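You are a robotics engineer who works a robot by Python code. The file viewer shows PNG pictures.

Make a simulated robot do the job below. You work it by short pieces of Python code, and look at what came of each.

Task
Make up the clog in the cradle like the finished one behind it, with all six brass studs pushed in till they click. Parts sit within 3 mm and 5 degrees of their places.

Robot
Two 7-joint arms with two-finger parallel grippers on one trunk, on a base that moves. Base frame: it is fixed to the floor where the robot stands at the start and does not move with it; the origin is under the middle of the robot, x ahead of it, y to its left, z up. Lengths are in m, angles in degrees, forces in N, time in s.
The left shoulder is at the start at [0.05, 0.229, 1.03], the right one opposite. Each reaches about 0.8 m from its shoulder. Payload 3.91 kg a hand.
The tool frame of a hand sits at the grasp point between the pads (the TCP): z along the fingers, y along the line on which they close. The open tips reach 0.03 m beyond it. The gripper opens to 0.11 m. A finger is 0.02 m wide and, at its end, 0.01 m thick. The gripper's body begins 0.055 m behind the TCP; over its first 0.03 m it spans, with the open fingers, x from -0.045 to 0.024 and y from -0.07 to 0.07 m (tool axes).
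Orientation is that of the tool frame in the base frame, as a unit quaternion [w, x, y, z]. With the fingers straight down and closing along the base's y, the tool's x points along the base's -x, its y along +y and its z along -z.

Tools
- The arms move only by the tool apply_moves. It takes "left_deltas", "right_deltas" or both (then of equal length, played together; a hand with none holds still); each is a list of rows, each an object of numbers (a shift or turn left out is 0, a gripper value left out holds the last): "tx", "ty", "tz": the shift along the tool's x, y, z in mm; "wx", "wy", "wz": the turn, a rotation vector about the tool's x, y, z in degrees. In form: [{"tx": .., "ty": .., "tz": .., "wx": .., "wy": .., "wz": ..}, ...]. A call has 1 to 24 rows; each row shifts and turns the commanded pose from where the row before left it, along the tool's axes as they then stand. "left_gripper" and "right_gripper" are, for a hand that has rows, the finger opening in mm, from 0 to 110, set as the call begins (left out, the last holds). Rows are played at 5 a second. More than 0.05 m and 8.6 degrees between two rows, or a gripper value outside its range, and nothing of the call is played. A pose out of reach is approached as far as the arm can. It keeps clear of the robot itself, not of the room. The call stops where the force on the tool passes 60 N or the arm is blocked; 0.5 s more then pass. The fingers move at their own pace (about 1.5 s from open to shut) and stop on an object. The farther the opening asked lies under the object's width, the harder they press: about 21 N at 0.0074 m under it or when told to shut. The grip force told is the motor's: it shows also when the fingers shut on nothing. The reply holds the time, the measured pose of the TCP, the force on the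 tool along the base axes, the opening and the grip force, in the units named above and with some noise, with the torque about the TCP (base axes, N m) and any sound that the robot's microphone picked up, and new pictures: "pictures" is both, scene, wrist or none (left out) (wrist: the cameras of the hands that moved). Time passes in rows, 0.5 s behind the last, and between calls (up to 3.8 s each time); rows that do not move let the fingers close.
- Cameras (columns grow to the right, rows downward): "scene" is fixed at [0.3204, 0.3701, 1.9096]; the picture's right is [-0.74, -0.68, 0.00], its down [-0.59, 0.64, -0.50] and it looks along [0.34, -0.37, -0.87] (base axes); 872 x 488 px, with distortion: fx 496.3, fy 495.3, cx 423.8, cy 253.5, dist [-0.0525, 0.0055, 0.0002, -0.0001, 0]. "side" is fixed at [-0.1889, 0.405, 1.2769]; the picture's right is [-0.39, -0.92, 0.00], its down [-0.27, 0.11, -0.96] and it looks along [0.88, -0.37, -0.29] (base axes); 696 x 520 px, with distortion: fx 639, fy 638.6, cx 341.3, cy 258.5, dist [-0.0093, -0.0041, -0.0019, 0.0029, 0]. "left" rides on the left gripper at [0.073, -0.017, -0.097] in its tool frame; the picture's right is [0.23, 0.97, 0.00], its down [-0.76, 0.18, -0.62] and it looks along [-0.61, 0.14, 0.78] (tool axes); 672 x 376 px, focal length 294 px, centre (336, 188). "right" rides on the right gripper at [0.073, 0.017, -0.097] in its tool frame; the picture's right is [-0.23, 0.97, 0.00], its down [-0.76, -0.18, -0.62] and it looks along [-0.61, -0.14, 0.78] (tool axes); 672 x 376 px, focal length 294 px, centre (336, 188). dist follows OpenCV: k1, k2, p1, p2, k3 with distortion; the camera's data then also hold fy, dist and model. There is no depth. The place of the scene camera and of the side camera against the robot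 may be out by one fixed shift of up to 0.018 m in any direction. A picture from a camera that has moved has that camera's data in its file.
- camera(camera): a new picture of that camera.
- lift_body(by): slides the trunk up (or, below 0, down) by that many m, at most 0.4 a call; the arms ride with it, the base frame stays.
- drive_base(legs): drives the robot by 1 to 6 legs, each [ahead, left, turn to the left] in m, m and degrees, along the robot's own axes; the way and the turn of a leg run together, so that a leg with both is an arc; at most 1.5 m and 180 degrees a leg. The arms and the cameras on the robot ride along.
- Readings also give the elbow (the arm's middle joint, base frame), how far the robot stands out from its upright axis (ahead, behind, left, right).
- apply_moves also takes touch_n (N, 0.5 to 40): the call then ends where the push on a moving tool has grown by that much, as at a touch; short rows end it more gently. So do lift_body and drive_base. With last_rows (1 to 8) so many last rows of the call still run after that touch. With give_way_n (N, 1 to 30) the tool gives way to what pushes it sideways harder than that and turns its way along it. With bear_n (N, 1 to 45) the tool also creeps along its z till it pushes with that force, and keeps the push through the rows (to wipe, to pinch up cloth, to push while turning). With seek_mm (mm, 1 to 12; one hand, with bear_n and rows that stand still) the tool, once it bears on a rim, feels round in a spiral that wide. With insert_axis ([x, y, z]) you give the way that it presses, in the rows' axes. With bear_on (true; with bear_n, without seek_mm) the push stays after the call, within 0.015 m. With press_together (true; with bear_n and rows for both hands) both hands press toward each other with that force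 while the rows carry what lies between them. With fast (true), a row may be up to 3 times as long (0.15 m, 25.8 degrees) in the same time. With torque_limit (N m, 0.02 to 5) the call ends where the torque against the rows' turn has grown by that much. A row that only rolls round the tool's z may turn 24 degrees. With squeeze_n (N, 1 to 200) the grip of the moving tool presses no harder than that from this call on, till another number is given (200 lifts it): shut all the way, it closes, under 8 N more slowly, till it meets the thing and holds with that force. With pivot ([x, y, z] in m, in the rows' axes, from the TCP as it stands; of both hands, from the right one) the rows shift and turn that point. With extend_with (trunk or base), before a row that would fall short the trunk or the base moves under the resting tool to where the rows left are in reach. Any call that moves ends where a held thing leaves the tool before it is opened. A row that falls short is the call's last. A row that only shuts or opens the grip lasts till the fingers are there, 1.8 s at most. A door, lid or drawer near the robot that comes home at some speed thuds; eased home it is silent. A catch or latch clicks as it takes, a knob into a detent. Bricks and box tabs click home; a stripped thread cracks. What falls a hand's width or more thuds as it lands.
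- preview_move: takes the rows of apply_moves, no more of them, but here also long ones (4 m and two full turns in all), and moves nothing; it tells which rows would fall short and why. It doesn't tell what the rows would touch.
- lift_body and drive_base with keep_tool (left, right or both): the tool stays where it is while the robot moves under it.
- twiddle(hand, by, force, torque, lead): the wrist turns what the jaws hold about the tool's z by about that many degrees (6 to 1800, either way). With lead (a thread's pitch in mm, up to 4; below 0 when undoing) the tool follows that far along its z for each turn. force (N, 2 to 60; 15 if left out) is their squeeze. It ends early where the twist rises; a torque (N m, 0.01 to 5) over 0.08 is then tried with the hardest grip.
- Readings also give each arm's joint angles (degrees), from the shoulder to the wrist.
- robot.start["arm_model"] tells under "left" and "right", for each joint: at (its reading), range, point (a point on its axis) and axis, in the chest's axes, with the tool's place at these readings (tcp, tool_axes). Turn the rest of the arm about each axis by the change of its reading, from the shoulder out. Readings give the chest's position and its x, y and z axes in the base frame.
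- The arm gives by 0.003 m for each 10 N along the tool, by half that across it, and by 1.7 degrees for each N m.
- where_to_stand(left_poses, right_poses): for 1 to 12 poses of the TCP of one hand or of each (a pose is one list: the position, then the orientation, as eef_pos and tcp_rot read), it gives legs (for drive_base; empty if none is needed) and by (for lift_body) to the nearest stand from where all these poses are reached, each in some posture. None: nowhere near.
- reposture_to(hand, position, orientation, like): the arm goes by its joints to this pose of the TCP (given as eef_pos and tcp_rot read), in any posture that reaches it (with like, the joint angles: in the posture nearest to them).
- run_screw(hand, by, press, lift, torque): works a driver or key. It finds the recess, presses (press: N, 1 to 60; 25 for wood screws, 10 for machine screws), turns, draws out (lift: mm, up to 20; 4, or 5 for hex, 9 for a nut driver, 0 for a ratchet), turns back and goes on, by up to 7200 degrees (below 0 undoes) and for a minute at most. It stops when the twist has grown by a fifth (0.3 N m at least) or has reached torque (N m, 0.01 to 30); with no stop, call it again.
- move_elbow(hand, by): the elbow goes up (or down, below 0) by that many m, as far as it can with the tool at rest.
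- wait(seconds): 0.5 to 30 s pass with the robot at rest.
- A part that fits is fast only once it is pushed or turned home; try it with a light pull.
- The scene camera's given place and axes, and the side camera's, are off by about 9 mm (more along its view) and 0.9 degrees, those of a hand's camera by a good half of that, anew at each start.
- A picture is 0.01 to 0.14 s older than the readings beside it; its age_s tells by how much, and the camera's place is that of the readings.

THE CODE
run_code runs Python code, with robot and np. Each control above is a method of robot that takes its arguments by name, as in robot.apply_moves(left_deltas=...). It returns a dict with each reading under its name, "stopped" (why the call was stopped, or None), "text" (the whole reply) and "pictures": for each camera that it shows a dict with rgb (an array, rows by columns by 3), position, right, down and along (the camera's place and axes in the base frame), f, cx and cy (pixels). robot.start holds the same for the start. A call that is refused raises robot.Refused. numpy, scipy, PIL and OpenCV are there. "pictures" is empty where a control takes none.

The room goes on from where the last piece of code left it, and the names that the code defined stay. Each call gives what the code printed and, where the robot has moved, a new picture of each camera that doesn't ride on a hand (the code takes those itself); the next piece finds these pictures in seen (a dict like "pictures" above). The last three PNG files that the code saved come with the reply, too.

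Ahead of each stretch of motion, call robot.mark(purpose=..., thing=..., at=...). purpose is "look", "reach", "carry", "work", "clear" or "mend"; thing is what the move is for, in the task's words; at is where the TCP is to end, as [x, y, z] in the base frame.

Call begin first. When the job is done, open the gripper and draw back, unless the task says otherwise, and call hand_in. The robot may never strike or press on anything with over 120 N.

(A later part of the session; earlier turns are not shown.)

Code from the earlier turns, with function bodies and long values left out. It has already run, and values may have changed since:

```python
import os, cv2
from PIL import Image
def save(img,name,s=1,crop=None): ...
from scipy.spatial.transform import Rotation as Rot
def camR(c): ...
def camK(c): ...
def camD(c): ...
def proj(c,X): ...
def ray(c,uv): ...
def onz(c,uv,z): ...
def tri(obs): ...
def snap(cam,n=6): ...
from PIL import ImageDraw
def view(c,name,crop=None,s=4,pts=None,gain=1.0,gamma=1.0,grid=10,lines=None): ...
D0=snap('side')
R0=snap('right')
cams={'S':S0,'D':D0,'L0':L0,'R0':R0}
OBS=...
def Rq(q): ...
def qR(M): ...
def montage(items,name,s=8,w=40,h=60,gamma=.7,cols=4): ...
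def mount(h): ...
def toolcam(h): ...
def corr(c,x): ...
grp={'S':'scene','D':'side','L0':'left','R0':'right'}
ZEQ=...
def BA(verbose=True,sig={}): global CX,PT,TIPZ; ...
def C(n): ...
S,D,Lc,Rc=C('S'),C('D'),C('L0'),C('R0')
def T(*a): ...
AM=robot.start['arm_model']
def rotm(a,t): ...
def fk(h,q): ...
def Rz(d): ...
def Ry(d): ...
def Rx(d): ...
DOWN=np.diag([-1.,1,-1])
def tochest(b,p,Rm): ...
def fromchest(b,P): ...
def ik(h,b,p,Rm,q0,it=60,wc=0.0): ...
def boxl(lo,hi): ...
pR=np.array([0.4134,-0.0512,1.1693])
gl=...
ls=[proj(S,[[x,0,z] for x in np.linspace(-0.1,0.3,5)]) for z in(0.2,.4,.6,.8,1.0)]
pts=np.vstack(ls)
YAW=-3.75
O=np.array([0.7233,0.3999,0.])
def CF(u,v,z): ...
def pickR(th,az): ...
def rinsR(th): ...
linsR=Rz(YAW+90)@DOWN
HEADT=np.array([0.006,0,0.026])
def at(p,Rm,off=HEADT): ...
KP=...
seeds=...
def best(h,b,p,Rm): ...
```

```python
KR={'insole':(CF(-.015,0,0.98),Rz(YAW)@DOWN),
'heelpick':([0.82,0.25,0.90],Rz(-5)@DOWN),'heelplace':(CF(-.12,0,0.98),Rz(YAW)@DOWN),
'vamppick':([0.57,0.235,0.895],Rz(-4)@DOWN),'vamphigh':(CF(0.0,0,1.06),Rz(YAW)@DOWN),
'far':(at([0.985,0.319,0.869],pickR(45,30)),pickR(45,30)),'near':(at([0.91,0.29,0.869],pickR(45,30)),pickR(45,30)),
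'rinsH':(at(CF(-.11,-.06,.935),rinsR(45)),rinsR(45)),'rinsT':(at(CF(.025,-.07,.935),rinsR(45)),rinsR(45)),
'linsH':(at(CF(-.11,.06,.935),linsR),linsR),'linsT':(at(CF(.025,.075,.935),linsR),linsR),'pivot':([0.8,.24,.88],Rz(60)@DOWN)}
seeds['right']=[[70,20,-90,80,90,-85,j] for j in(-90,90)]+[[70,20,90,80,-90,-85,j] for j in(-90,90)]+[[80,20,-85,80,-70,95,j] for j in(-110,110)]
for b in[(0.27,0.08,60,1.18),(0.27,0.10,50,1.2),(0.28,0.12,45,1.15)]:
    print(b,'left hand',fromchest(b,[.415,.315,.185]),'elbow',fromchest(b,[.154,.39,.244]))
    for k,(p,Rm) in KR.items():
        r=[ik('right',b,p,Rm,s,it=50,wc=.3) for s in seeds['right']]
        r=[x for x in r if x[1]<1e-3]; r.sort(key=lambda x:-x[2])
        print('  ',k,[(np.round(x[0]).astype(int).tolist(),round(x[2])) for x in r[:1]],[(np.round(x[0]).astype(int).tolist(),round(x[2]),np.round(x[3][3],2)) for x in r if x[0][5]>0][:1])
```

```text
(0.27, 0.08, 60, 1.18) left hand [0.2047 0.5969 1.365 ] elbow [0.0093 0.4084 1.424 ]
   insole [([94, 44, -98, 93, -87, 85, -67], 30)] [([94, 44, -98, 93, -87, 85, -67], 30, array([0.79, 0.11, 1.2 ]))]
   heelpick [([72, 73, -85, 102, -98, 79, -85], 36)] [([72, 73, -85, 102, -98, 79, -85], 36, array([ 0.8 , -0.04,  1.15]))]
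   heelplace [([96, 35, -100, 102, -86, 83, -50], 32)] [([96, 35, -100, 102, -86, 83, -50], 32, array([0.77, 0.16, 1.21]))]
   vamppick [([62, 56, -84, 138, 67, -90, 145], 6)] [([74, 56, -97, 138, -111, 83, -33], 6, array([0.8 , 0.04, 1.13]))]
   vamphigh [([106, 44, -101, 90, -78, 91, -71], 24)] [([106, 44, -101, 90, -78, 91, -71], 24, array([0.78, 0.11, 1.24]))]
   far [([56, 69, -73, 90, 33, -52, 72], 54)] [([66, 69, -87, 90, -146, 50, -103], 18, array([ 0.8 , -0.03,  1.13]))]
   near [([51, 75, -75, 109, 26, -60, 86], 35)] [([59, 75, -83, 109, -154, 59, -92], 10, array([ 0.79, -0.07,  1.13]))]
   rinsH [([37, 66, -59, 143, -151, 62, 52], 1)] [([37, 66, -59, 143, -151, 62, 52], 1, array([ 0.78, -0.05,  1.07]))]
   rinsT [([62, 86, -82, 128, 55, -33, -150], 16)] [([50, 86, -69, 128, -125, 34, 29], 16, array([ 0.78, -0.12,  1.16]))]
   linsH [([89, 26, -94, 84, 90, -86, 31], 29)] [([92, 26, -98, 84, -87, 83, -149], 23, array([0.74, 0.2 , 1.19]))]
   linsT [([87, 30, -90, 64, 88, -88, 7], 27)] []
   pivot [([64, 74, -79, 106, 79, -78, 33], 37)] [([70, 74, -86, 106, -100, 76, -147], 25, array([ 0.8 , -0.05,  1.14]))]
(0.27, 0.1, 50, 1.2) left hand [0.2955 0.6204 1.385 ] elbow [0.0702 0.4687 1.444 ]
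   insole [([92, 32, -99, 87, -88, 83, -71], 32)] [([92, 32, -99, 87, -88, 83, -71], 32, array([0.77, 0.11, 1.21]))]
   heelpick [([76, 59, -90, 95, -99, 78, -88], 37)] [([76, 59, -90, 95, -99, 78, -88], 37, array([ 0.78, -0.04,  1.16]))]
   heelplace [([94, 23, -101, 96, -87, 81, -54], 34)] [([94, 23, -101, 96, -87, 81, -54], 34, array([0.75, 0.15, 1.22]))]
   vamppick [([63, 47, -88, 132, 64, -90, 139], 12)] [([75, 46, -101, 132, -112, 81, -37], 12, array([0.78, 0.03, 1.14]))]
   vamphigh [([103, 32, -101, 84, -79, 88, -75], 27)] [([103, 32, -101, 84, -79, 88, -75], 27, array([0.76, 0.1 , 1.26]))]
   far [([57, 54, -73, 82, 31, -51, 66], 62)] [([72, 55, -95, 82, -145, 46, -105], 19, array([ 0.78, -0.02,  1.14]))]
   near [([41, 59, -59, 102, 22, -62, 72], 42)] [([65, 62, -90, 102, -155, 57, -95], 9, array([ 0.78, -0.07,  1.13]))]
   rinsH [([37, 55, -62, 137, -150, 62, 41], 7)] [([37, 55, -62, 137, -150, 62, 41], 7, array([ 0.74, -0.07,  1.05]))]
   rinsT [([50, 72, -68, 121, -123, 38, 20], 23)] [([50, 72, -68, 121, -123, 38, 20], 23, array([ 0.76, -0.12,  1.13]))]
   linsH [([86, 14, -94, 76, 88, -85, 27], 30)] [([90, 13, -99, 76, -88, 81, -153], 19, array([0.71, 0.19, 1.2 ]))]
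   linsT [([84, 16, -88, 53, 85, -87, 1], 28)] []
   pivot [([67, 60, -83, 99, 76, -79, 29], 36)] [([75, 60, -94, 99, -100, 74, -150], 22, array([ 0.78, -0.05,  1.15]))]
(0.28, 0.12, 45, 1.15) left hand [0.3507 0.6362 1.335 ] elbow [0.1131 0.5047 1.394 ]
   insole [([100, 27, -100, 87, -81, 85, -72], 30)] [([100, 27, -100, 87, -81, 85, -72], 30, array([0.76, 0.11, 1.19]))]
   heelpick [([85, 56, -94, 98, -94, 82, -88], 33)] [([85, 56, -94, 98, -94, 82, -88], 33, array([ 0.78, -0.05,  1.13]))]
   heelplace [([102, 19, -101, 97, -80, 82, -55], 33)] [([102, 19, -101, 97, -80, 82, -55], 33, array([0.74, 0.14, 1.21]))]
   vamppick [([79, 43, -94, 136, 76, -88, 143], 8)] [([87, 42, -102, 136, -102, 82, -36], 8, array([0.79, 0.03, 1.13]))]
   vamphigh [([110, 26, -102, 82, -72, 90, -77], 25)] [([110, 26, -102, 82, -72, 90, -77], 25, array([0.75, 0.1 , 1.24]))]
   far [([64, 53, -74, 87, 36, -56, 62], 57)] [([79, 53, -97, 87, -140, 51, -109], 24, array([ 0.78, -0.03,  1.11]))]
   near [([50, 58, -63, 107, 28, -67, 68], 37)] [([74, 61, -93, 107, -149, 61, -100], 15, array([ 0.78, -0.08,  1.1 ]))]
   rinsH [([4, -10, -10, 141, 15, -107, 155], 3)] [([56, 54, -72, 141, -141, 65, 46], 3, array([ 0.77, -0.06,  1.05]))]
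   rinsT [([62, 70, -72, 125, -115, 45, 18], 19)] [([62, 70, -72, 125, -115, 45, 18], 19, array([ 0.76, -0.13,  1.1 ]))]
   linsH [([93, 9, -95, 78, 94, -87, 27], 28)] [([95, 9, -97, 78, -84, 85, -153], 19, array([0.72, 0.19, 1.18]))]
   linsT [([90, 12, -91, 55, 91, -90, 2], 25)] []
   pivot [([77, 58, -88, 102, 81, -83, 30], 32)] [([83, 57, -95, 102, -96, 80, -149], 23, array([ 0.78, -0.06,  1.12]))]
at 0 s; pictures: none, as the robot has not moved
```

```python
LOG=[]
def brief(r,h='right'):
    global LAST
    LAST=r;LOG.append({k:v for k,v in r.items() if k!='pictures'})
    print('t',r.get('clock'),'stopped:',r['stopped'])
    for k in r:
        if k in('text','pictures','stopped','clock','chest axes','stands out','trunk travel left (down, up)'):continue
        oth='left' if h=='right' else 'right'
        if h!='both' and k.startswith(oth+'_'):continue
        print('  ',k,r[k])
robot.mark(purpose='reach',thing='insole',at=[0.707,-0.60,0.89])
r=robot.lift_body(by=0.15);brief(r)
r=robot.drive_base(legs=[[0.235,-0.06,0]]);brief(r,'both')
for h in('left','right'):
    cs=[robot.camera(camera=h)['pictures'][h] for i in range(3)]
    for c in cs:
        p,M=mount(h);Rm=camR(c).T@M;print(h,c['position']-Rm@p,np.round(qR(Rm),4))
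R1=snap('right');L1=snap('left')
view(R1,'a.png',None,2,grid=40);view(L1,'b.png',None,2,grid=40)
```

```text
t 2.4 stopped: None
   right_eef_pos [0.413, -0.0517, 1.3176]
   right_tcp_rot [0.001, 0.0, 1.0, 0.0]
   right_force [0.0, -0.2, 0.1]
   right_torque [0.02, -0.03, 0.0]
   right_opening 0.11
   right_finger_force 0.0
   right_joint angles [128.4, 14.4, -83.7, 70.3, -57.4, 115.3, -114.4]
   right_elbow [0.2887, -0.2868, 1.3719]
   robot x, y, heading [-0.0018, 0.0014, -0.1]
   chest position [-0.0002, 0.0003, 1.1775]
t 4.7 stopped: None
   left_eef_pos [0.6489, 0.255, 1.3628]
   left_tcp_rot [0.001, -0.002, 1.0, 0.0]
   left_force [0.2, 0.4, -0.7]
   left_torque [0.01, 0.0, 0.05]
   left_opening 0.1101
   left_finger_force 0.1
   left_joint angles [-20.0, 146.2, 42.1, 67.3, 137.9, -113.0, 19.0]
   left_elbow [0.3871, 0.3305, 1.4194]
   right_eef_pos [0.6476, -0.1112, 1.3171]
   right_tcp_rot [0.001, -0.001, 1.0, 0.0]
   right_force [-0.5, -0.5, -0.2]
   right_torque [-0.04, -0.02, 0.02]
   right_opening 0.11
   right_finger_force 0.1
   right_joint angles [128.5, 14.3, -83.7, 70.2, -57.4, 115.4, -114.4]
   right_elbow [0.523, -0.3487, 1.3732]
   robot x, y, heading [0.2375, -0.0592, 0.2]
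   chest position [0.2345, -0.0599, 1.1779]
left [0.6491 0.2559 1.3626] [ 0.0005 -0.0016  1.      0.0004]
left [0.6491 0.2559 1.3626] [ 0.0005 -0.0016  1.      0.0004]
left [0.6491 0.2559 1.3626] [ 0.0005 -0.0016  1.      0.0004]
right [ 0.6483 -0.1095  1.3196] [ 0.     -0.0002  1.     -0.0003]
right [ 0.6483 -0.1095  1.3196] [ 0.     -0.0002  1.     -0.0003]
right [ 0.6483 -0.1095  1.3196] [ 0.     -0.0002  1.     -0.0003]
at 5 s; pictures: scene, side, a.png, b.png
```

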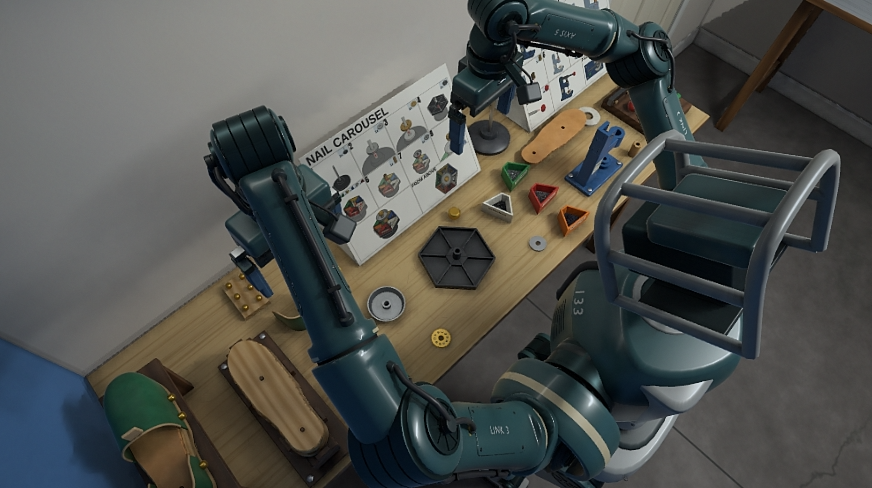

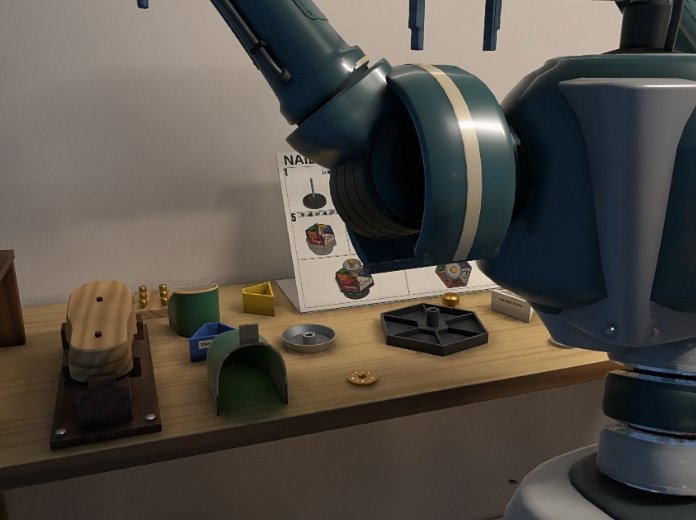

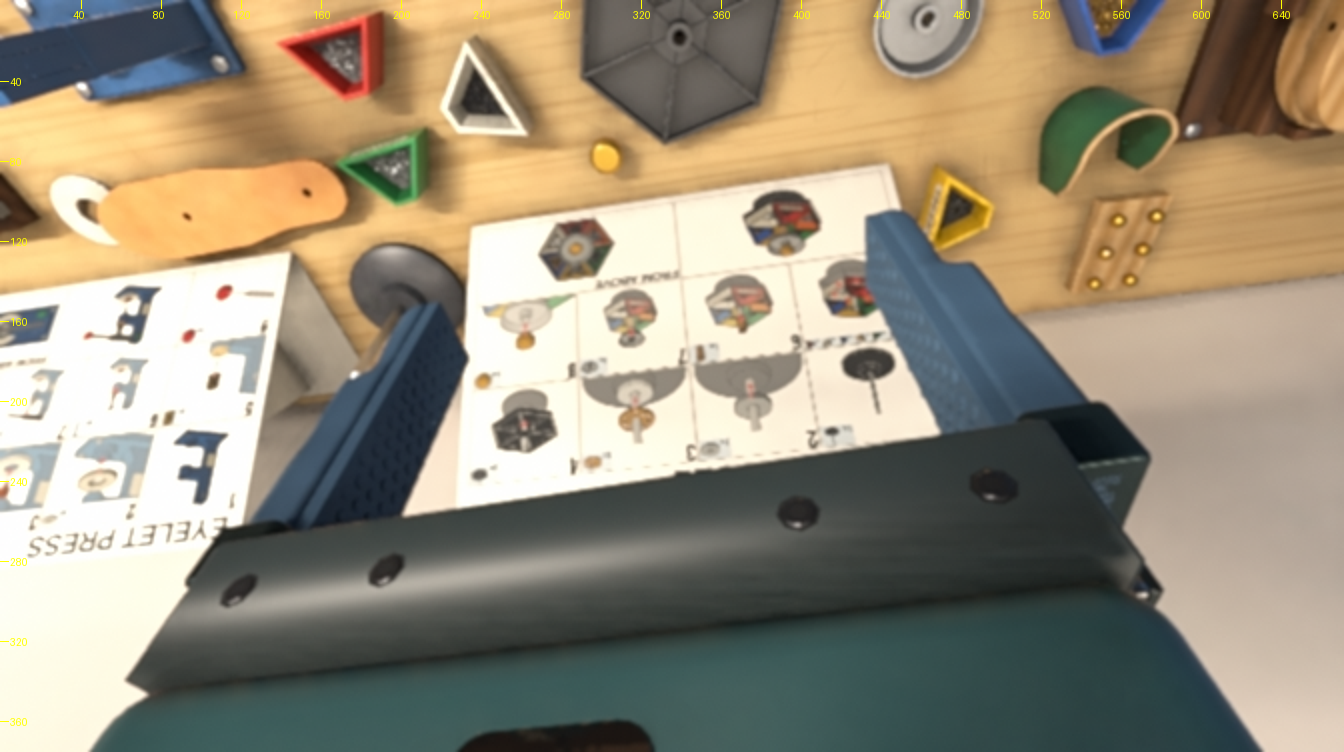

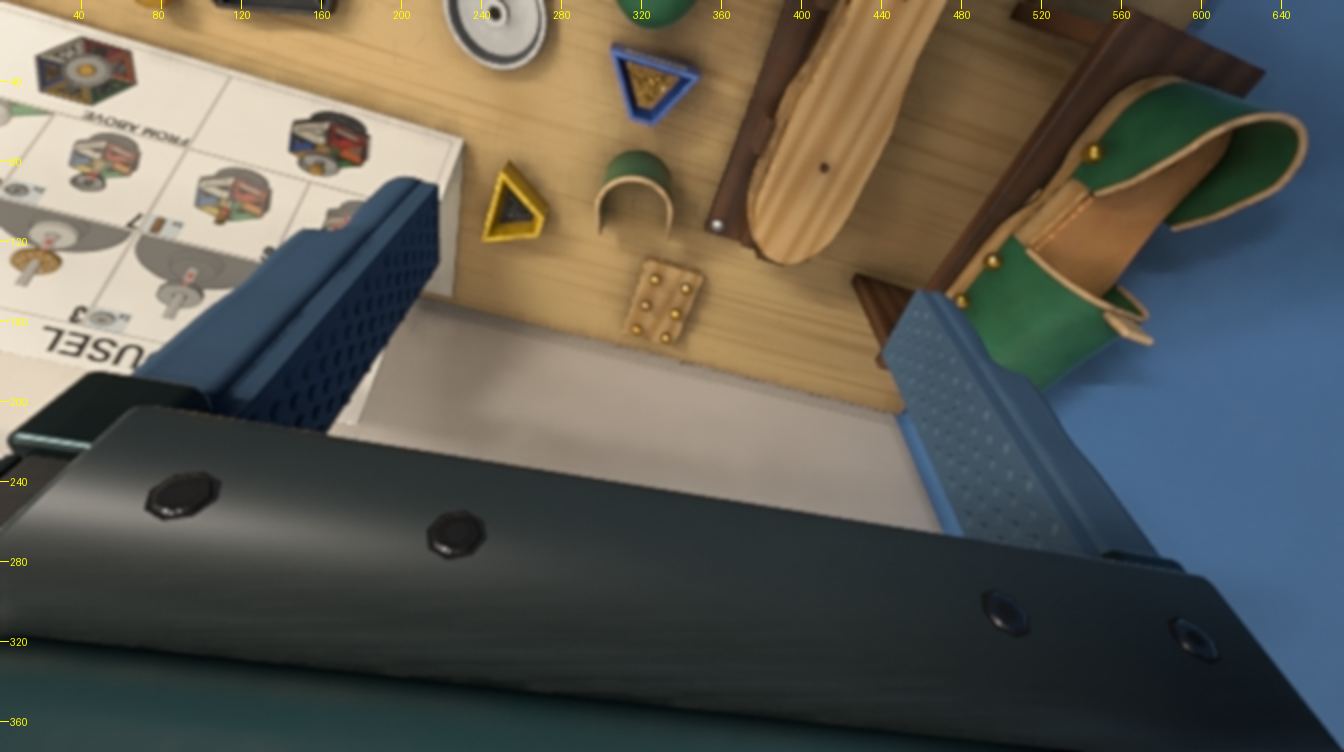

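```python
def campose(c,h):
    p,M=mount(h);Rm=camR(c).T@M;return c['position']-Rm@p,Rm
for i in range(2):
    r=robot.wait(seconds=0.5)
    for h in('left','right'):
        c=robot.camera(camera=h)['pictures'][h]
        print(h,r[h+'_eef_pos'],campose(c,h)[0],np.round(qR(campose(c,h)[1]),4),r[h+'_tcp_rot'])
    print(r['robot x, y, heading'],r['chest position'])
def blob(c,uv,r=4,dark=True,chan=None,it=3):
    img=c['rgb'].astype(float);g=img.mean(2) if chan is None else chan(img)
    u,v=uv
    for _ in range(it):
        iu,iv=int(round(u)),int(round(v));R_=int(r+2)
        yy,xx=np.mgrid[iv-R_:iv+R_+1,iu-R_:iu+R_+1];ok=(yy>=0)&(xx>=0)&(yy<g.shape[0])&(xx<g.shape[1])
        w=g[np.clip(yy,0,g.shape[0]-1),np.clip(xx,0,g.shape[1]-1)];d=np.hypot(xx-u,yy-v)
        bg=np.median(w[(d>r)&(d<=r+2)&ok]);w=(bg-w) if dark else (w-bg)
        w=np.clip(w-0.3*w[d<=r].max(),0,None)*(d<=r)*ok
        u,v=(w*xx).sum()/w.sum(),(w*yy).sum()/w.sum()
    return (round(float(u),2),round(float(v),2))
D1=snap('side')
view(R1,'a.png',(500,0,672,160),6.5);view(L1,'b.png',(280,40,660,200),3.6,grid=20,gamma=.8);view(D1,'c.png',(130,270,330,430),6,gamma=.7)
```

```text
left [0.6479, 0.2561, 1.3628] [0.6492 0.2565 1.3622] [-0.0003 -0.0019  1.      0.0002] [0.001, -0.002, 1.0, 0.0]
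right [0.6489, -0.1105, 1.3175] [ 0.649  -0.1104  1.3192] [ 0.0002 -0.0016  1.      0.0003] [0.001, -0.001, 1.0, 0.0]
[0.2378, -0.0592, 0.2] [0.235, -0.06, 1.1779]
left [0.648, 0.2561, 1.3628] [0.6492 0.2565 1.3623] [-0.0003 -0.0019  1.      0.0002] [0.001, -0.002, 1.0, 0.0]
right [0.6489, -0.1105, 1.3175] [ 0.649  -0.1105  1.3192] [ 0.0002 -0.0016  1.      0.0003] [0.001, -0.001, 1.0, 0.0]
[0.2378, -0.0592, 0.2] [0.235, -0.06, 1.1779]
at 6 s; pictures: scene, side, a.png, b.png, c.png
```

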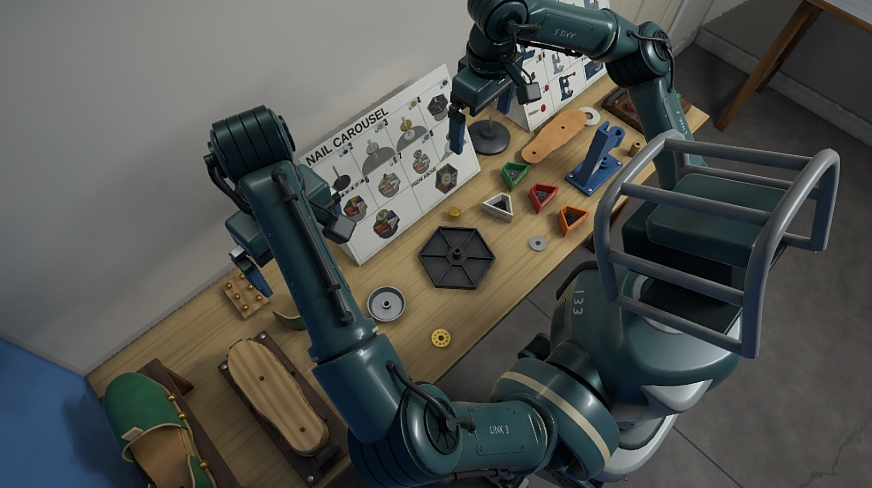

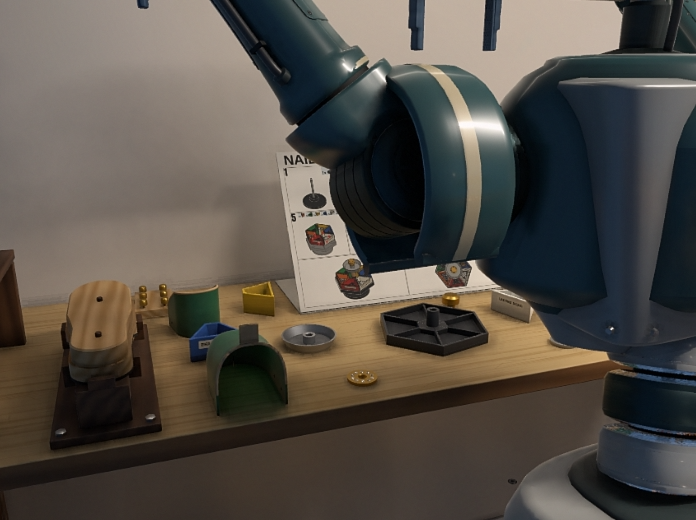

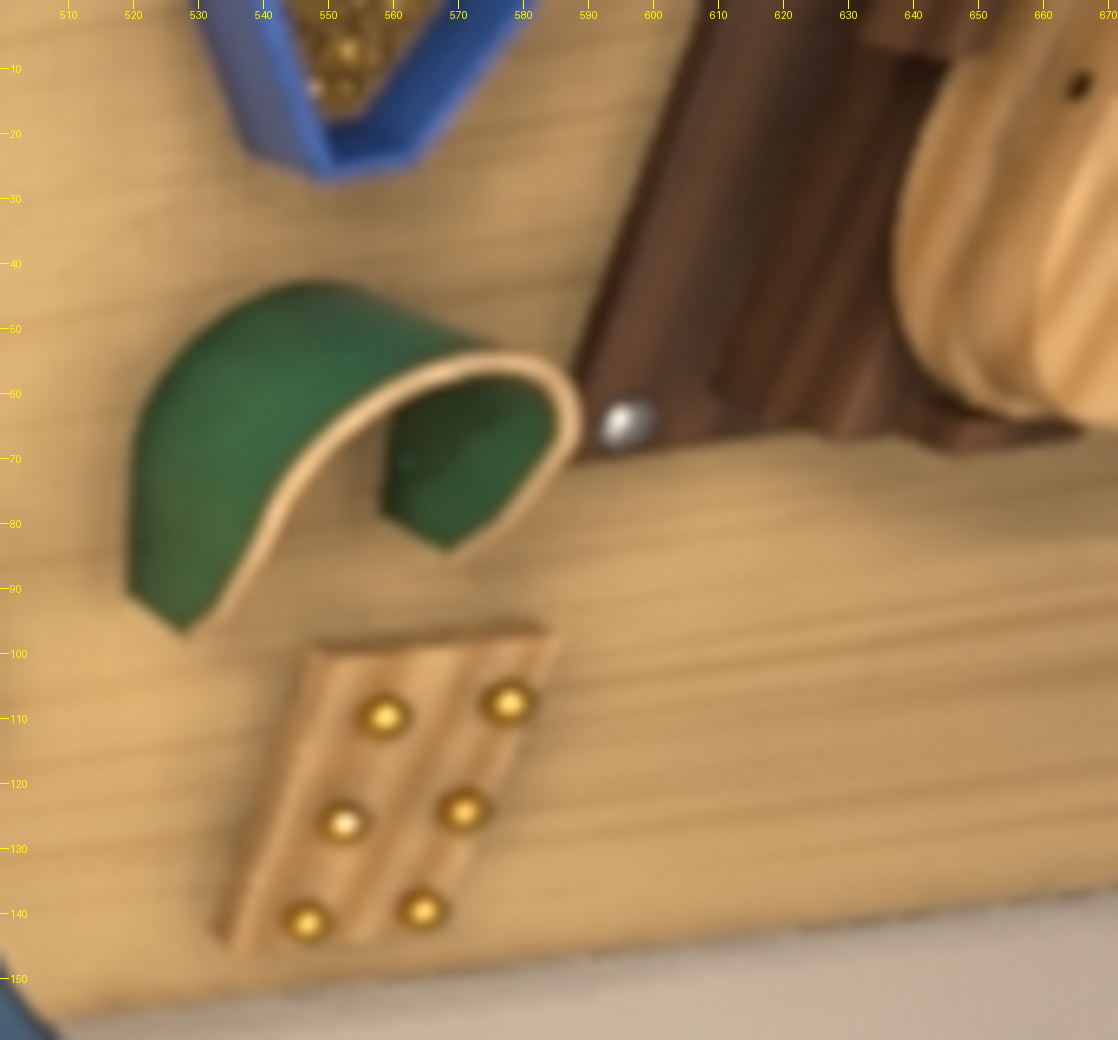

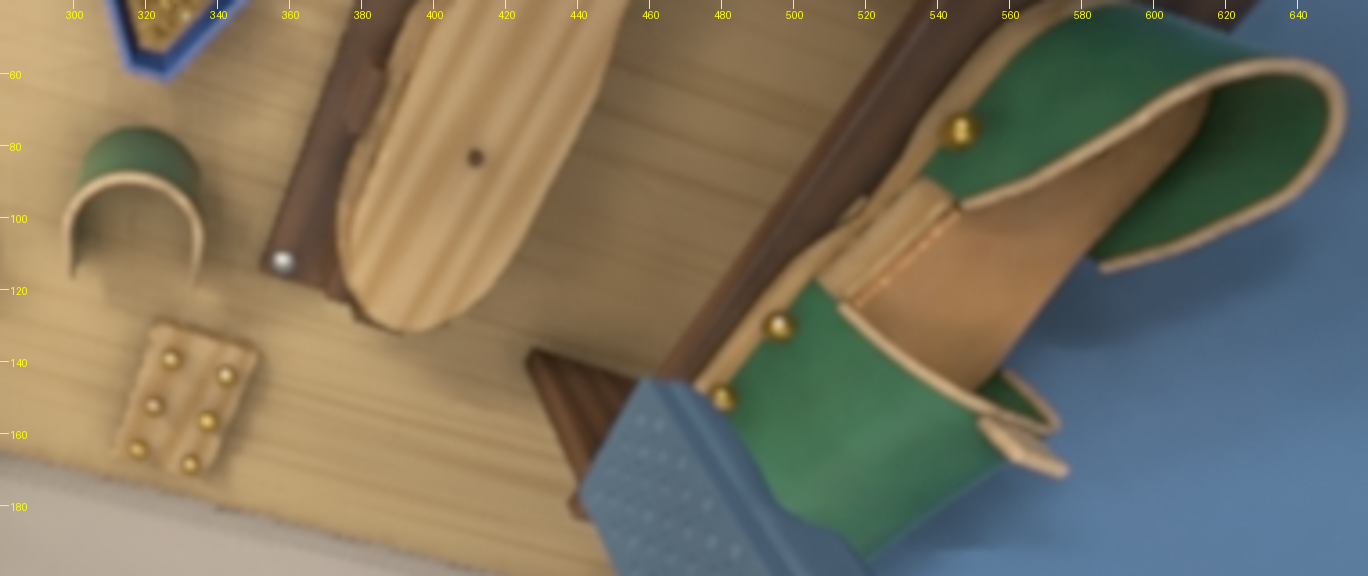

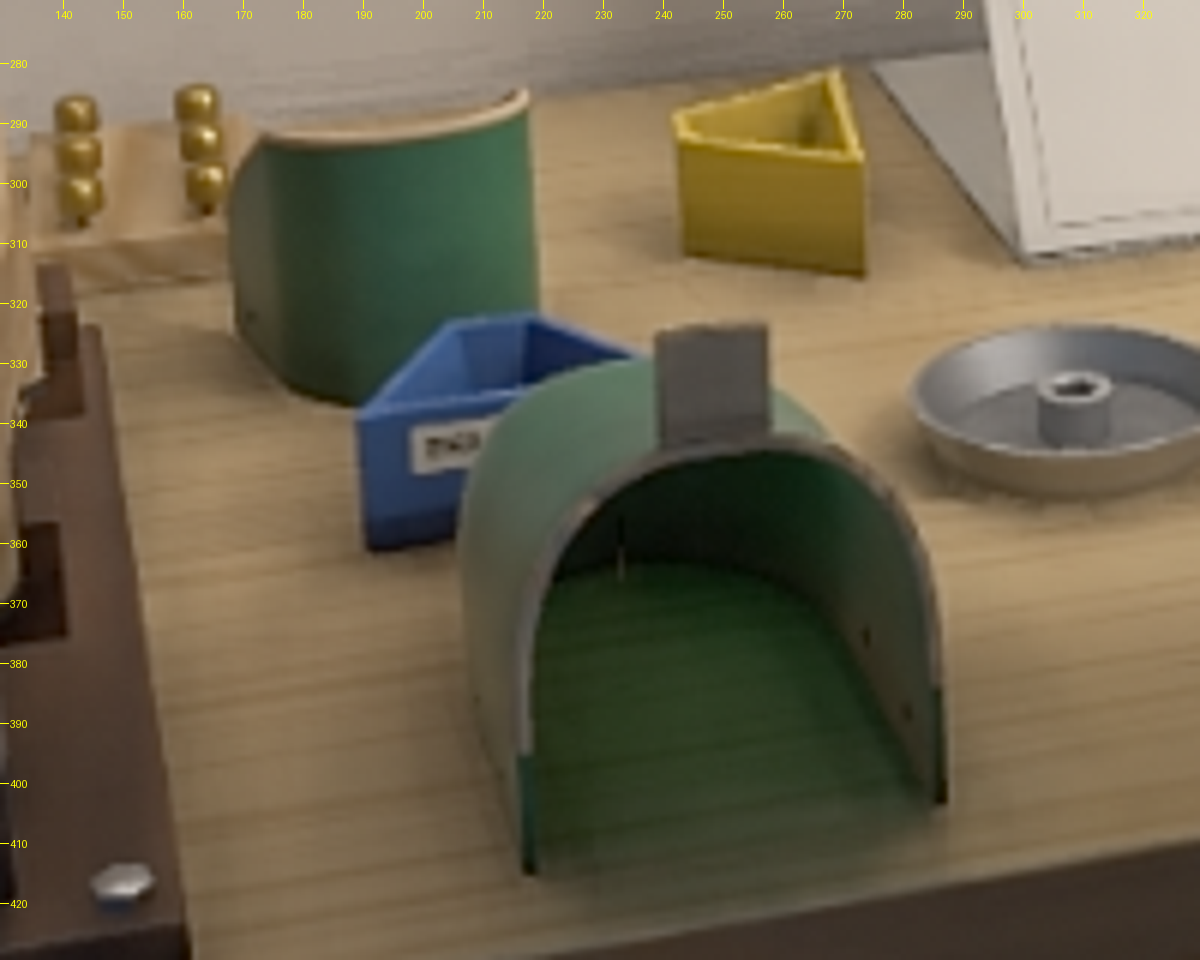

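```python
R1=snap('right');L1=snap('left');S1=snap('scene')
cams['R1']=R1;grp['R1']='right';cams['L1']=L1;grp['L1']='left'
def addobs(cn,d):
    for k,uv in d.items(): OBS.setdefault(k,{})[cn]=uv
addobs('R1',{'inH':blob(R1,(153,96)),'inT':blob(R1,(93,107.7)),'hexhub':blob(R1,(339.3,18),r=3),'knob':(302.3,78),'boltC':(596,64.8),
 's1r':(558.8,109.8),'s1l':(578,107.7),'s2r':(552.5,126.2),'s2l':(571,124.3),'s3r':(546.8,141.5),'s3l':(564.7,139.7),'hRT':blob(R1,(665.5,12.7),r=3)})
addobs('L1',{'pegT':blob(L1,(411.7,83.5)),'boltC':(358.2,112.2),'s1r':(327.2,139.2),'s1l':(342.5,143.8),'s2r':(322.6,152.2),'s2l':(337.3,156.5),'s3r':(318,164.3),'s3l':(332.7,168.5),
 'mstudH':(546.3,75.8),'mstudM':(496,130),'mstudT':(480.2,150),'standLeg':(426,139.5)})
addobs('S',{'mstudM':(181.3,415.3),'mstudT':(170.7,397),'dishhub':(386,303.3)})
addobs('R0',{'hRT':blob(R0,(636.2,208.5),r=3),'hRM':blob(R0,(649.3,188.8),r=3),'vhR1':blob(R0,(515.7,92),r=2.5),'vhR2':blob(R0,(509.8,117),r=2.5)})
addobs('D',{'vampcornerR':(286.3,403.3),'vhR1':(280.8,388),'vhR2':(273.8,375.5),'gear':(362.5,377)})
del OBS['dishhub']
ZEQ.append(['mstudH','mstudM','mstudT'])
BA()
view(R1,'a.png',(0,0,240,180),5.5,grid=20)
view(S1,'b.png',(490,90,660,250),6,gamma=.8)
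```

```text
scene [-8.5897  6.2739 11.745 ] [ 0.6825 -0.0811  0.3942] sd [4.3497 4.7169 1.9281] [0.2357 0.2301 0.1418]
side [-13.4002  11.8156   8.0363] [ 0.1006 -0.0886  0.0408] sd [2.1581 2.9513 1.5933] [0.1694 0.1397 0.1566]
left [-0.302   2.2561  8.2663] [0.2652 0.6103 0.3295] sd [0.4771 0.8647 0.9255] [0.1881 0.1532 0.1006]
right [ 5.7011  0.0703 -7.339 ] [ 0.3844 -0.1755  0.3678] sd [0.5306 0.7893 1.0094] [0.164  0.1617 0.1022]
tipz 0.029932698607093654 [[0.0, -1.1], [0.6, 1.3], [0.0, -0.8], [-0.9, 0.8]] [[-0.8, -0.7], [0.5, 0.5], [0.0, 0.2], [0.3, 0.1]]
boltA [0.534  0.3622 0.8586] [1.4 1.1 1.8] {'S': [-0.0, -0.2], 'D': [-0.0, -0.0], 'L0': [-0.1, 0.3], 'R0': [-0.0, -0.3]}
boltB [0.5398 0.4624 0.8588] [1.5 1.3 1.9] {'S': [-0.2, 0.1], 'D': [0.1, 0.1], 'L0': [-0.2, -0.0]}
boltC [0.8361 0.3426 0.8585] [1.9 1.5 1.9] {'S': [0.3, -0.1], 'L0': [0.0, 0.0], 'R0': [0.0, 0.4], 'R1': [-0.1, -0.2], 'L1': [0.3, 0.1]}
pegH [0.5949 0.4091 0.9505] [1.5 1.1 1.9] {'S': [0.1, 0.2], 'D': [-0.2, -0.0], 'L0': [-0.3, 0.1]}
pegT [0.725  0.4006 0.9506] [1.6 1.2 1.9] {'S': [0.0, -0.1], 'D': [-0.2, -0.1], 'L0': [-0.2, -0.4], 'L1': [0.1, 0.1]}
s3l [0.9857 0.3196 0.8687] [2.3 1.7 2.2] {'S': [0.0, 0.2], 'D': [-0.1, 0.2], 'R1': [-0.1, 0.1], 'L1': [-0.1, 0.0]}
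s3r [0.9823 0.2836 0.8687] [2.2 1.7 2.2] {'S': [0.2, 0.1], 'D': [0.0, 0.1], 'R1': [-0.0, 0.1], 'L1': [0.2, 0.2]}
s2l [0.9495 0.323  0.8686] [2.1 1.6 2.2] {'S': [-0.1, -0.0], 'D': [0.0, 0.0], 'R1': [-0.1, -0.0], 'L1': [0.1, -0.0]}
s2r [0.9462 0.2872 0.8685] [2.1 1.6 2.2] {'S': [0.0, 0.2], 'D': [0.2, -0.2], 'R1': [0.0, 0.1], 'L1': [0.1, 0.0]}
s1l [0.9136 0.3266 0.8686] [2.  1.6 2.2] {'S': [0.2, 0.2], 'D': [-0.2, -0.2], 'R1': [-0.2, 0.1], 'L1': [0.0, 0.0]}
s1r [0.9102 0.2909 0.8685] [2.  1.6 2.2] {'S': [-0.0, 0.2], 'D': [0.3, -0.2], 'R1': [-0.1, 0.0], 'L1': [0.3, 0.0]}
inH [ 0.71   -0.4825  0.8656] [2.  2.3 2.7] {'S': [-0.0, 0.1], 'D': [-0.1, -0.2], 'R1': [-0.1, -0.0]}
inT [ 0.7063 -0.6137  0.8658] [2.1 2.9 2.8] {'S': [-0.0, -0.1], 'D': [0.1, -0.1], 'R0': [0.4, -0.6], 'R1': [-0.2, 0.2]}
gear [0.5495 0.0739 0.8475] [1.5 1.4 2.1] {'S': [-0.1, -0.2], 'D': [-0.6, -0.5], 'L0': [0.1, -0.0], 'R0': [-0.9, -0.9]}
knob [ 0.742  -0.1909  0.8585] [1.8 1.5 2.4] {'S': [-0.5, 0.1], 'D': [-0.0, 0.8], 'L0': [-0.5, 0.3], 'R0': [0.2, 0.2], 'R1': [-0.1, -0.2]}
vampcornerL [0.5328 0.2812 0.8434] [1.3 1.1 1.8] {'D': [-0.2, -0.1], 'L0': [-0.0, -0.1], 'R0': [-0.1, -0.1]}
vampcornerR [0.5274 0.1923 0.8434] [1.3 1.1 1.7] {'D': [-0.1, -0.2], 'L0': [0.3, -0.0], 'R0': [-0.3, -0.2]}
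washer [ 0.5376 -0.2701  0.8495] [1.9 2.  2.6] {'S': [0.2, -0.4], 'D': [-0.0, -0.0], 'R0': [0.2, -0.2]}
hexhub [ 0.6559 -0.1014  0.8839] [1.4 1.2 1.8] {'S': [0.2, 0.2], 'D': [-0.1, 0.1], 'L0': [-0.2, 0.1], 'R0': [0.4, -0.2], 'R1': [-0.2, 0.2]}
mstudH [0.6495 0.5559 1.028 ] [1.4 1.3 1.8] {'S': [-0.1, 0.1], 'L0': [-0.3, -0.0], 'L1': [0.1, 0.0]}
standTop [0.8847 0.5138 0.9923] [2.6 1.5 2.5] {'S': [0.0, -0.0], 'D': [-0.0, 0.0]}
standLeg [0.8635 0.5151 0.8433] [3.1 1.8 1.9] {'S': [-0.5, -1.3], 'D': [0.1, 0.0], 'L1': [0.4, -2.9]}
hRT [0.7422 0.3561 0.9372] [1.9 2.2 2.4] {'R0': [0.4, 0.1], 'R1': [-0.3, -0.0]}
mstudM [0.7417 0.5346 1.028 ] [1.6 1.5 2. ] {'S': [-0.0, -0.1], 'L1': [0.1, -0.0]}
mstudT [0.7813 0.5297 1.028 ] [1.7 1.5 2. ] {'S': [0.1, 0.1], 'L1': [-0.0, 0.1]}
vhR1 [0.5511 0.1908 0.8525] [2.  1.5 2.2] {'D': [0.7, 0.5], 'R0': [0.7, 0.6]}
vhR2 [0.5914 0.1883 0.8514] [2.  1.4 2.1] {'D': [0.5, 0.4], 'R0': [0.5, 0.5]}
at 6 s; pictures: a.png, b.png
```

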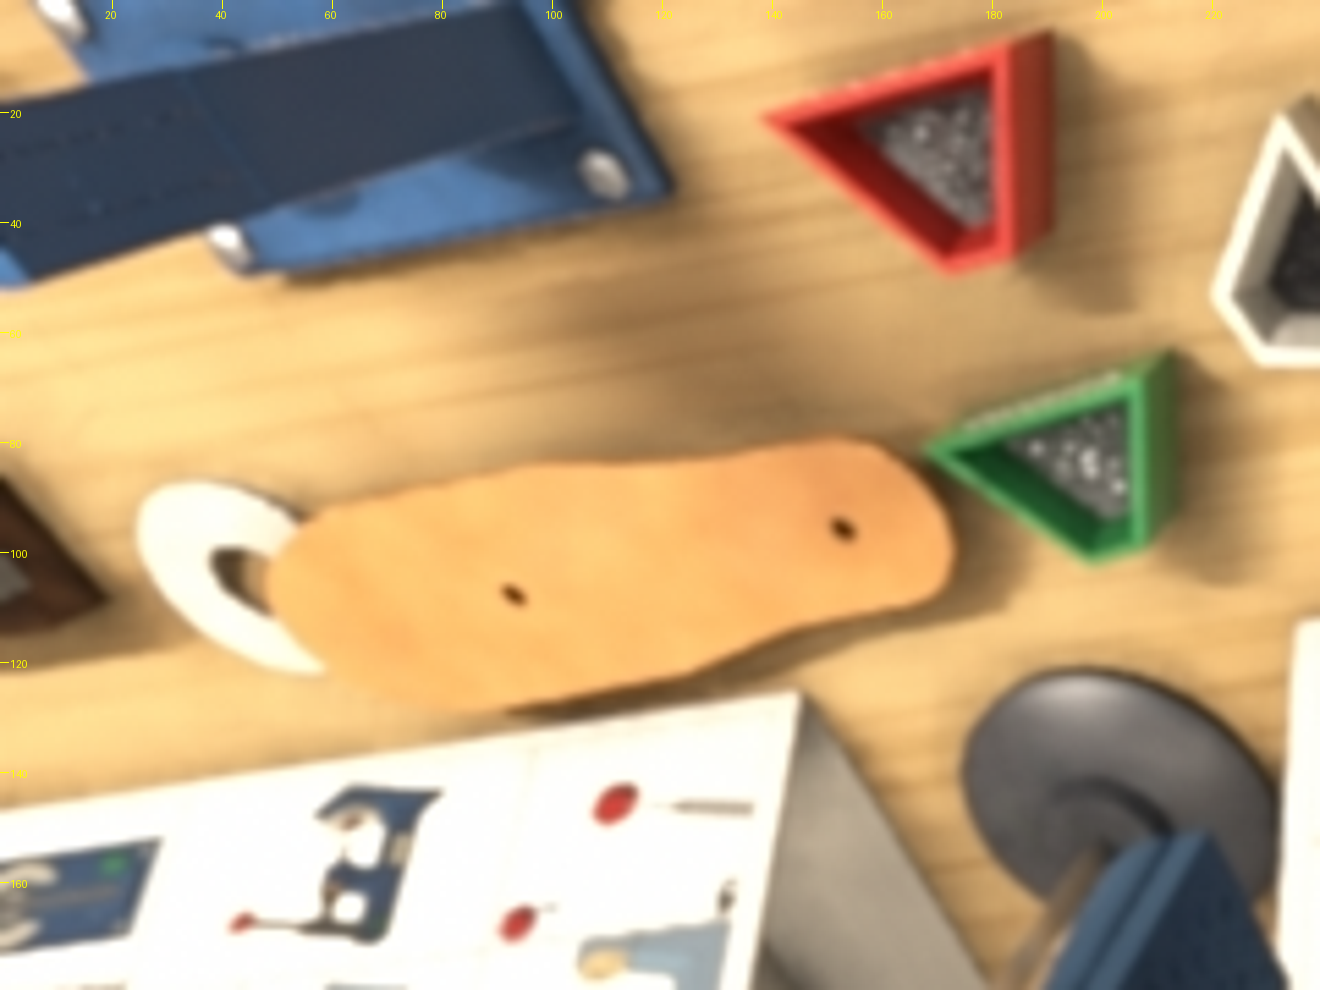

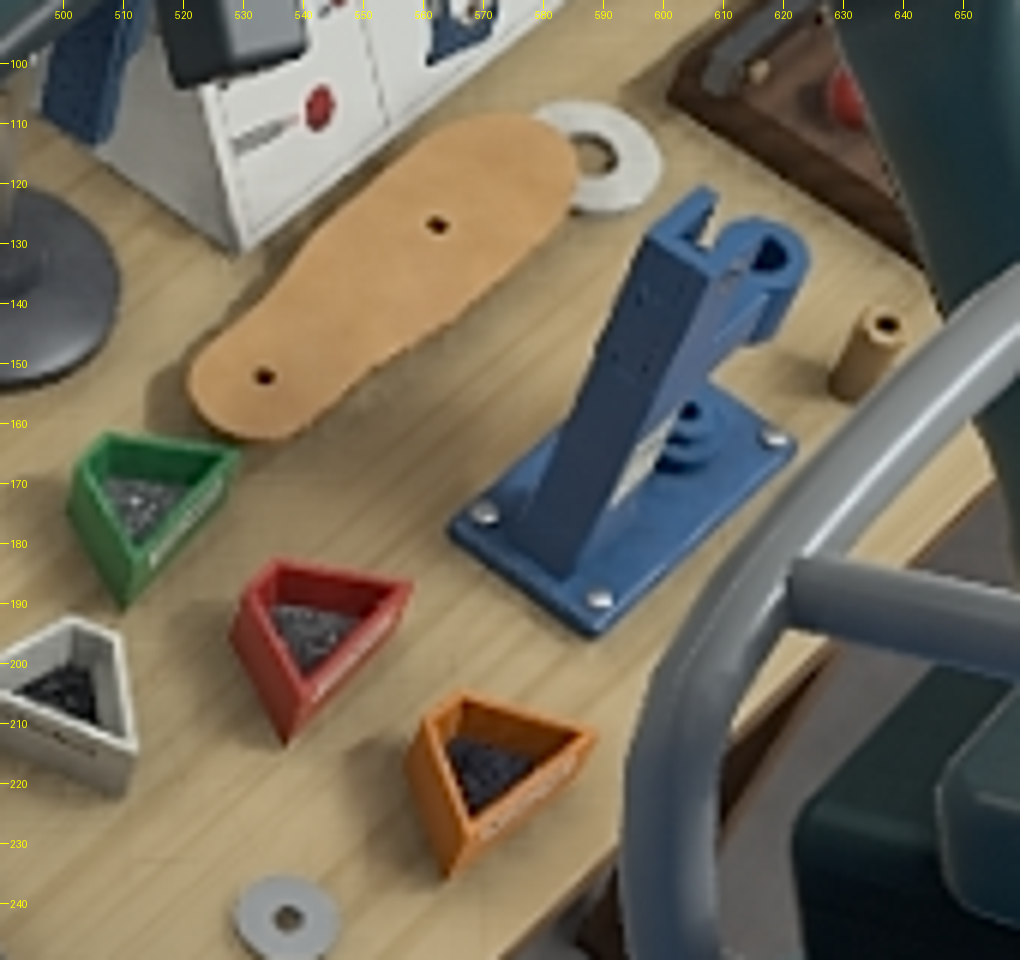

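```python
def rect(c,org,ex,ey,xr,yr,res=0.00025):
    xs=np.arange(xr[0],xr[1],res);ys=np.arange(yr[1],yr[0],-res)
    X,Y=np.meshgrid(xs,ys);Pw=np.array(org)+X[...,None]*np.array(ex)+Y[...,None]*np.array(ey)
    Xc=(Pw.reshape(-1,3)-c['position'])@camR(c).T
    x=Xc[:,0]/Xc[:,2];y=Xc[:,1]/Xc[:,2];k=camD(c);r2=x*x+y*y;f=1+k[0]*r2+k[1]*r2*r2
    xd=x*f+2*k[2]*x*y+k[3]*(r2+2*x*x);yd=y*f+k[2]*(r2+2*y*y)+2*k[3]*x*y;K=camK(c)
    u=(K[0,0]*xd+K[0,2]).reshape(X.shape).astype(np.float32);v=(K[1,1]*yd+K[1,2]).reshape(X.shape).astype(np.float32)
    return cv2.remap(c['rgb'].astype(np.float32),u,v,cv2.INTER_CUBIC),xs,ys
def rectim(c,org,ex,ey,xr,yr,res=0.00025,gamma=.8,step=10,pts=None,gain=1.):
    img,xs,ys=rect(c,org,ex,ey,xr,yr,res)
    im=Image.fromarray((255*(np.clip(img*gain,0,255)/255)**gamma).astype(np.uint8));d=ImageDraw.Draw(im,'RGBA')
    for m in range(int(np.ceil(xr[0]*1000/step))*step,int(xr[1]*1000)+1,step):
        x=(m/1000-xs[0])/res;d.line([(x,0),(x,im.height)],fill=(0,255,255,110 if m==0 else 40));d.text((x+2,0),str(m),fill=(255,255,0))
    for m in range(int(np.ceil(yr[0]*1000/step))*step,int(yr[1]*1000)+1,step):
        y=(ys[0]-m/1000)/res;d.line([(0,y),(im.width,y)],fill=(0,255,255,110 if m==0 else 40));d.text((0,y),str(m),fill=(255,255,0))
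    if pts is not None:
        for p in pts:
            x=(p[0]-xs[0])/res;y=(ys[0]-p[1])/res;d.line([(x-4,y),(x+4,y)],fill=(255,0,0));d.line([(x,y-4),(x,y+4)],fill=(255,0,0))
    return im
def stack(ims,name,vert=True):
    if vert:
        M=Image.new('RGB',(max(i.width for i in ims),sum(i.height for i in ims)));y=0
        for i in ims:M.paste(i,(0,y));y+=i.height
    else:
        M=Image.new('RGB',(sum(i.width for i in ims),max(i.height for i in ims)));x=0
        for i in ims:M.paste(i,(x,0));x+=i.width
    M.save(name)
def frame2(a,b):
    e=PT[a]-PT[b];e[2]=0;n=np.linalg.norm(e);e/=n;return e,np.array([-e[1],e[0],0]),np.degrees(np.arctan2(e[1],e[0])),n
ei,fi,yi,ni=frame2('inT','inH');es,fs,ys_,ns=frame2('pegT','pegH');print(yi,ni,ys_,ns)
stack([rectim(C('S'),PT['inT'],ei,fi,(-.18,.11),(-.06,.06)),rectim(C('S'),PT['pegT']-[0,0,.003],es,fs,(-.18,.11),(-.06,.06))],'a.png')
S=C('S');ZB=0.844
b=onz(S,(584,186),0.855);print('press col',b,[proj(S,[b[0],b[1],z])[0] for z in(1.0,1.02,1.04)])
print('press top pts',[onz(S,uv,1.02) for uv in[(597,129),(607,120.5),(622,129)]])
print('card2',onz(C('R1'),(145,125),ZB),onz(C('R1'),(60,138.5),ZB),'pole',onz(S,(489,137),.87))

from scipy.spatial.transform import Slerp
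def pose(h):
    c=robot.camera(camera=h)['pictures'][h];return campose(c,h)
def rows_from(poses):
    out=[]
    for (p0,R0),(p1,R1_) in zip(poses[:-1],poses[1:]):
        t=R0.T@(p1-p0)*1000;w=np.degrees(Rot.from_matrix(R0.T@R1_).as_rotvec())
        out.append(dict(zip(('tx','ty','tz','wx','wy','wz'),[round(float(x),3) for x in np.r_[t,w]])))
    return out
def bez(P,t):
    P=[np.array(p,float) for p in P]
    while len(P)>1:P=[(1-t)*a+t*b for a,b in zip(P[:-1],P[1:])]
    return P[0]
def curve(start,ctrl,R1_,vmax=0.04,wmax=7.5,rs=(0,1),ease=(True,True),n=None,Rfun=None):
    # Bezier from start through control points; the turn runs over the part rs of the way
    p0,R0=start;ts=np.linspace(0,1,401);Ps=np.array([bez([p0]+list(ctrl),t) for t in ts])
    w=Rot.from_matrix(R0.T@R1_).as_rotvec()
    ph=np.clip((ts-rs[0])/(rs[1]-rs[0]),0,1)
    if rs!=(0,1): ph=0.5*ph+0.5*(3*ph**2-2*ph**3)
    Rf=Rfun or (lambda f:R0@Rot.from_rotvec(w*f).as_matrix())
    Rs=Rot.from_matrix(np.array([Rf(f) for f in ph]));da=np.degrees((Rs[:-1].inv()*Rs[1:]).magnitude())
    ds=np.maximum(np.linalg.norm(np.diff(Ps,axis=0),axis=1)/vmax,da/wmax)+1e-9;s=np.r_[0,np.cumsum(ds)]
    def prof(N):
        v=np.ones(N)
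        for k,f in enumerate((.3,.65)):
            if ease[0] and k<N:v[k]=min(v[k],f)
            if ease[1] and k<N:v[N-1-k]=min(v[N-1-k],f)
        return v
    N=n or 1
    while n is None and prof(N).sum()<s[-1]:N+=1
    v=prof(N);tt=np.interp(np.r_[0,np.cumsum(v)]/v.sum()*s[-1],s,ts)
    return [(bez([p0]+list(ctrl),t),Rf(np.interp(t,ts,ph))) for t in tt]
def pv(h,poses):
    print(len(poses)-1,'rows;',robot.preview_move(**{h+'_deltas':rows_from(poses)[:24]})['text'])
def play(h,poses,grip=None,hold=0,quiet=False,**kw):
    rows=rows_from(poses)+[dict(tx=0)]*hold
    n=int(np.ceil(len(rows)/24));k=int(np.ceil(len(rows)/n))
    for i in range(0,len(rows),k):
        a={h+'_deltas':rows[i:i+k]}
        if grip is not None:a[h+'_gripper']=grip
        r=robot.apply_moves(**a,**kw)
        if r['stopped']:break
    global LAST;LAST=r;LOG.append({k:v for k,v in r.items() if k!='pictures'})
    p,Rm=pose(h);e=np.degrees(Rot.from_matrix(Rm@poses[-1][1].T).as_rotvec())
    if not quiet or r['stopped']:
        print('t',r['clock'],'stopped:',r['stopped'],'| pos',p,'err mm',np.round((p-poses[-1][0])*1000,1),'rot err',np.round(e,2))
        print('   F',r[h+'_force'],'T',r[h+'_torque'],'open',r[h+'_opening'],'grip',r[h+'_finger_force'],'q',r[h+'_joint angles'],'elbow',r[h+'_elbow'])
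        ex={k:v for k,v in r.items() if not(k.startswith('left_') or k.startswith('right_') or k in('text','pictures','stopped','clock','chest axes','stands out','trunk travel left (down, up)','robot x, y, heading'))}
        print('  ',ex)
    return r
Rin=Rz(yi)@DOWN
tgt=PT['inT']-0.018*ei;tgt[2]=0.965
path=curve(pose('right'),[[tgt[0],tgt[1]+.05,1.25],tgt],Rin,rs=(0,.85))
pv('right',path)
```

```text
-91.60918374810194 0.13126323166458398 -3.7538501579910855 0.1303531271882167
press col [ 0.5484 -0.4896  0.855 ] [array([601.1913, 149.1701]), array([603.8403, 143.4779]), array([606.5652, 137.6177])]
press top pts [array([ 0.5852, -0.5173,  1.02  ]), array([ 0.5825, -0.558 ,  1.02  ]), array([ 0.5412, -0.5594,  1.02  ])]
card2 [ 0.7694 -0.5528  0.844 ] [ 0.7576 -0.7576  0.844 ] pole [ 0.8305 -0.4384  0.87  ]
19 rows; every row is in reach
at 6 s; pictures: scene, side, a.png
```

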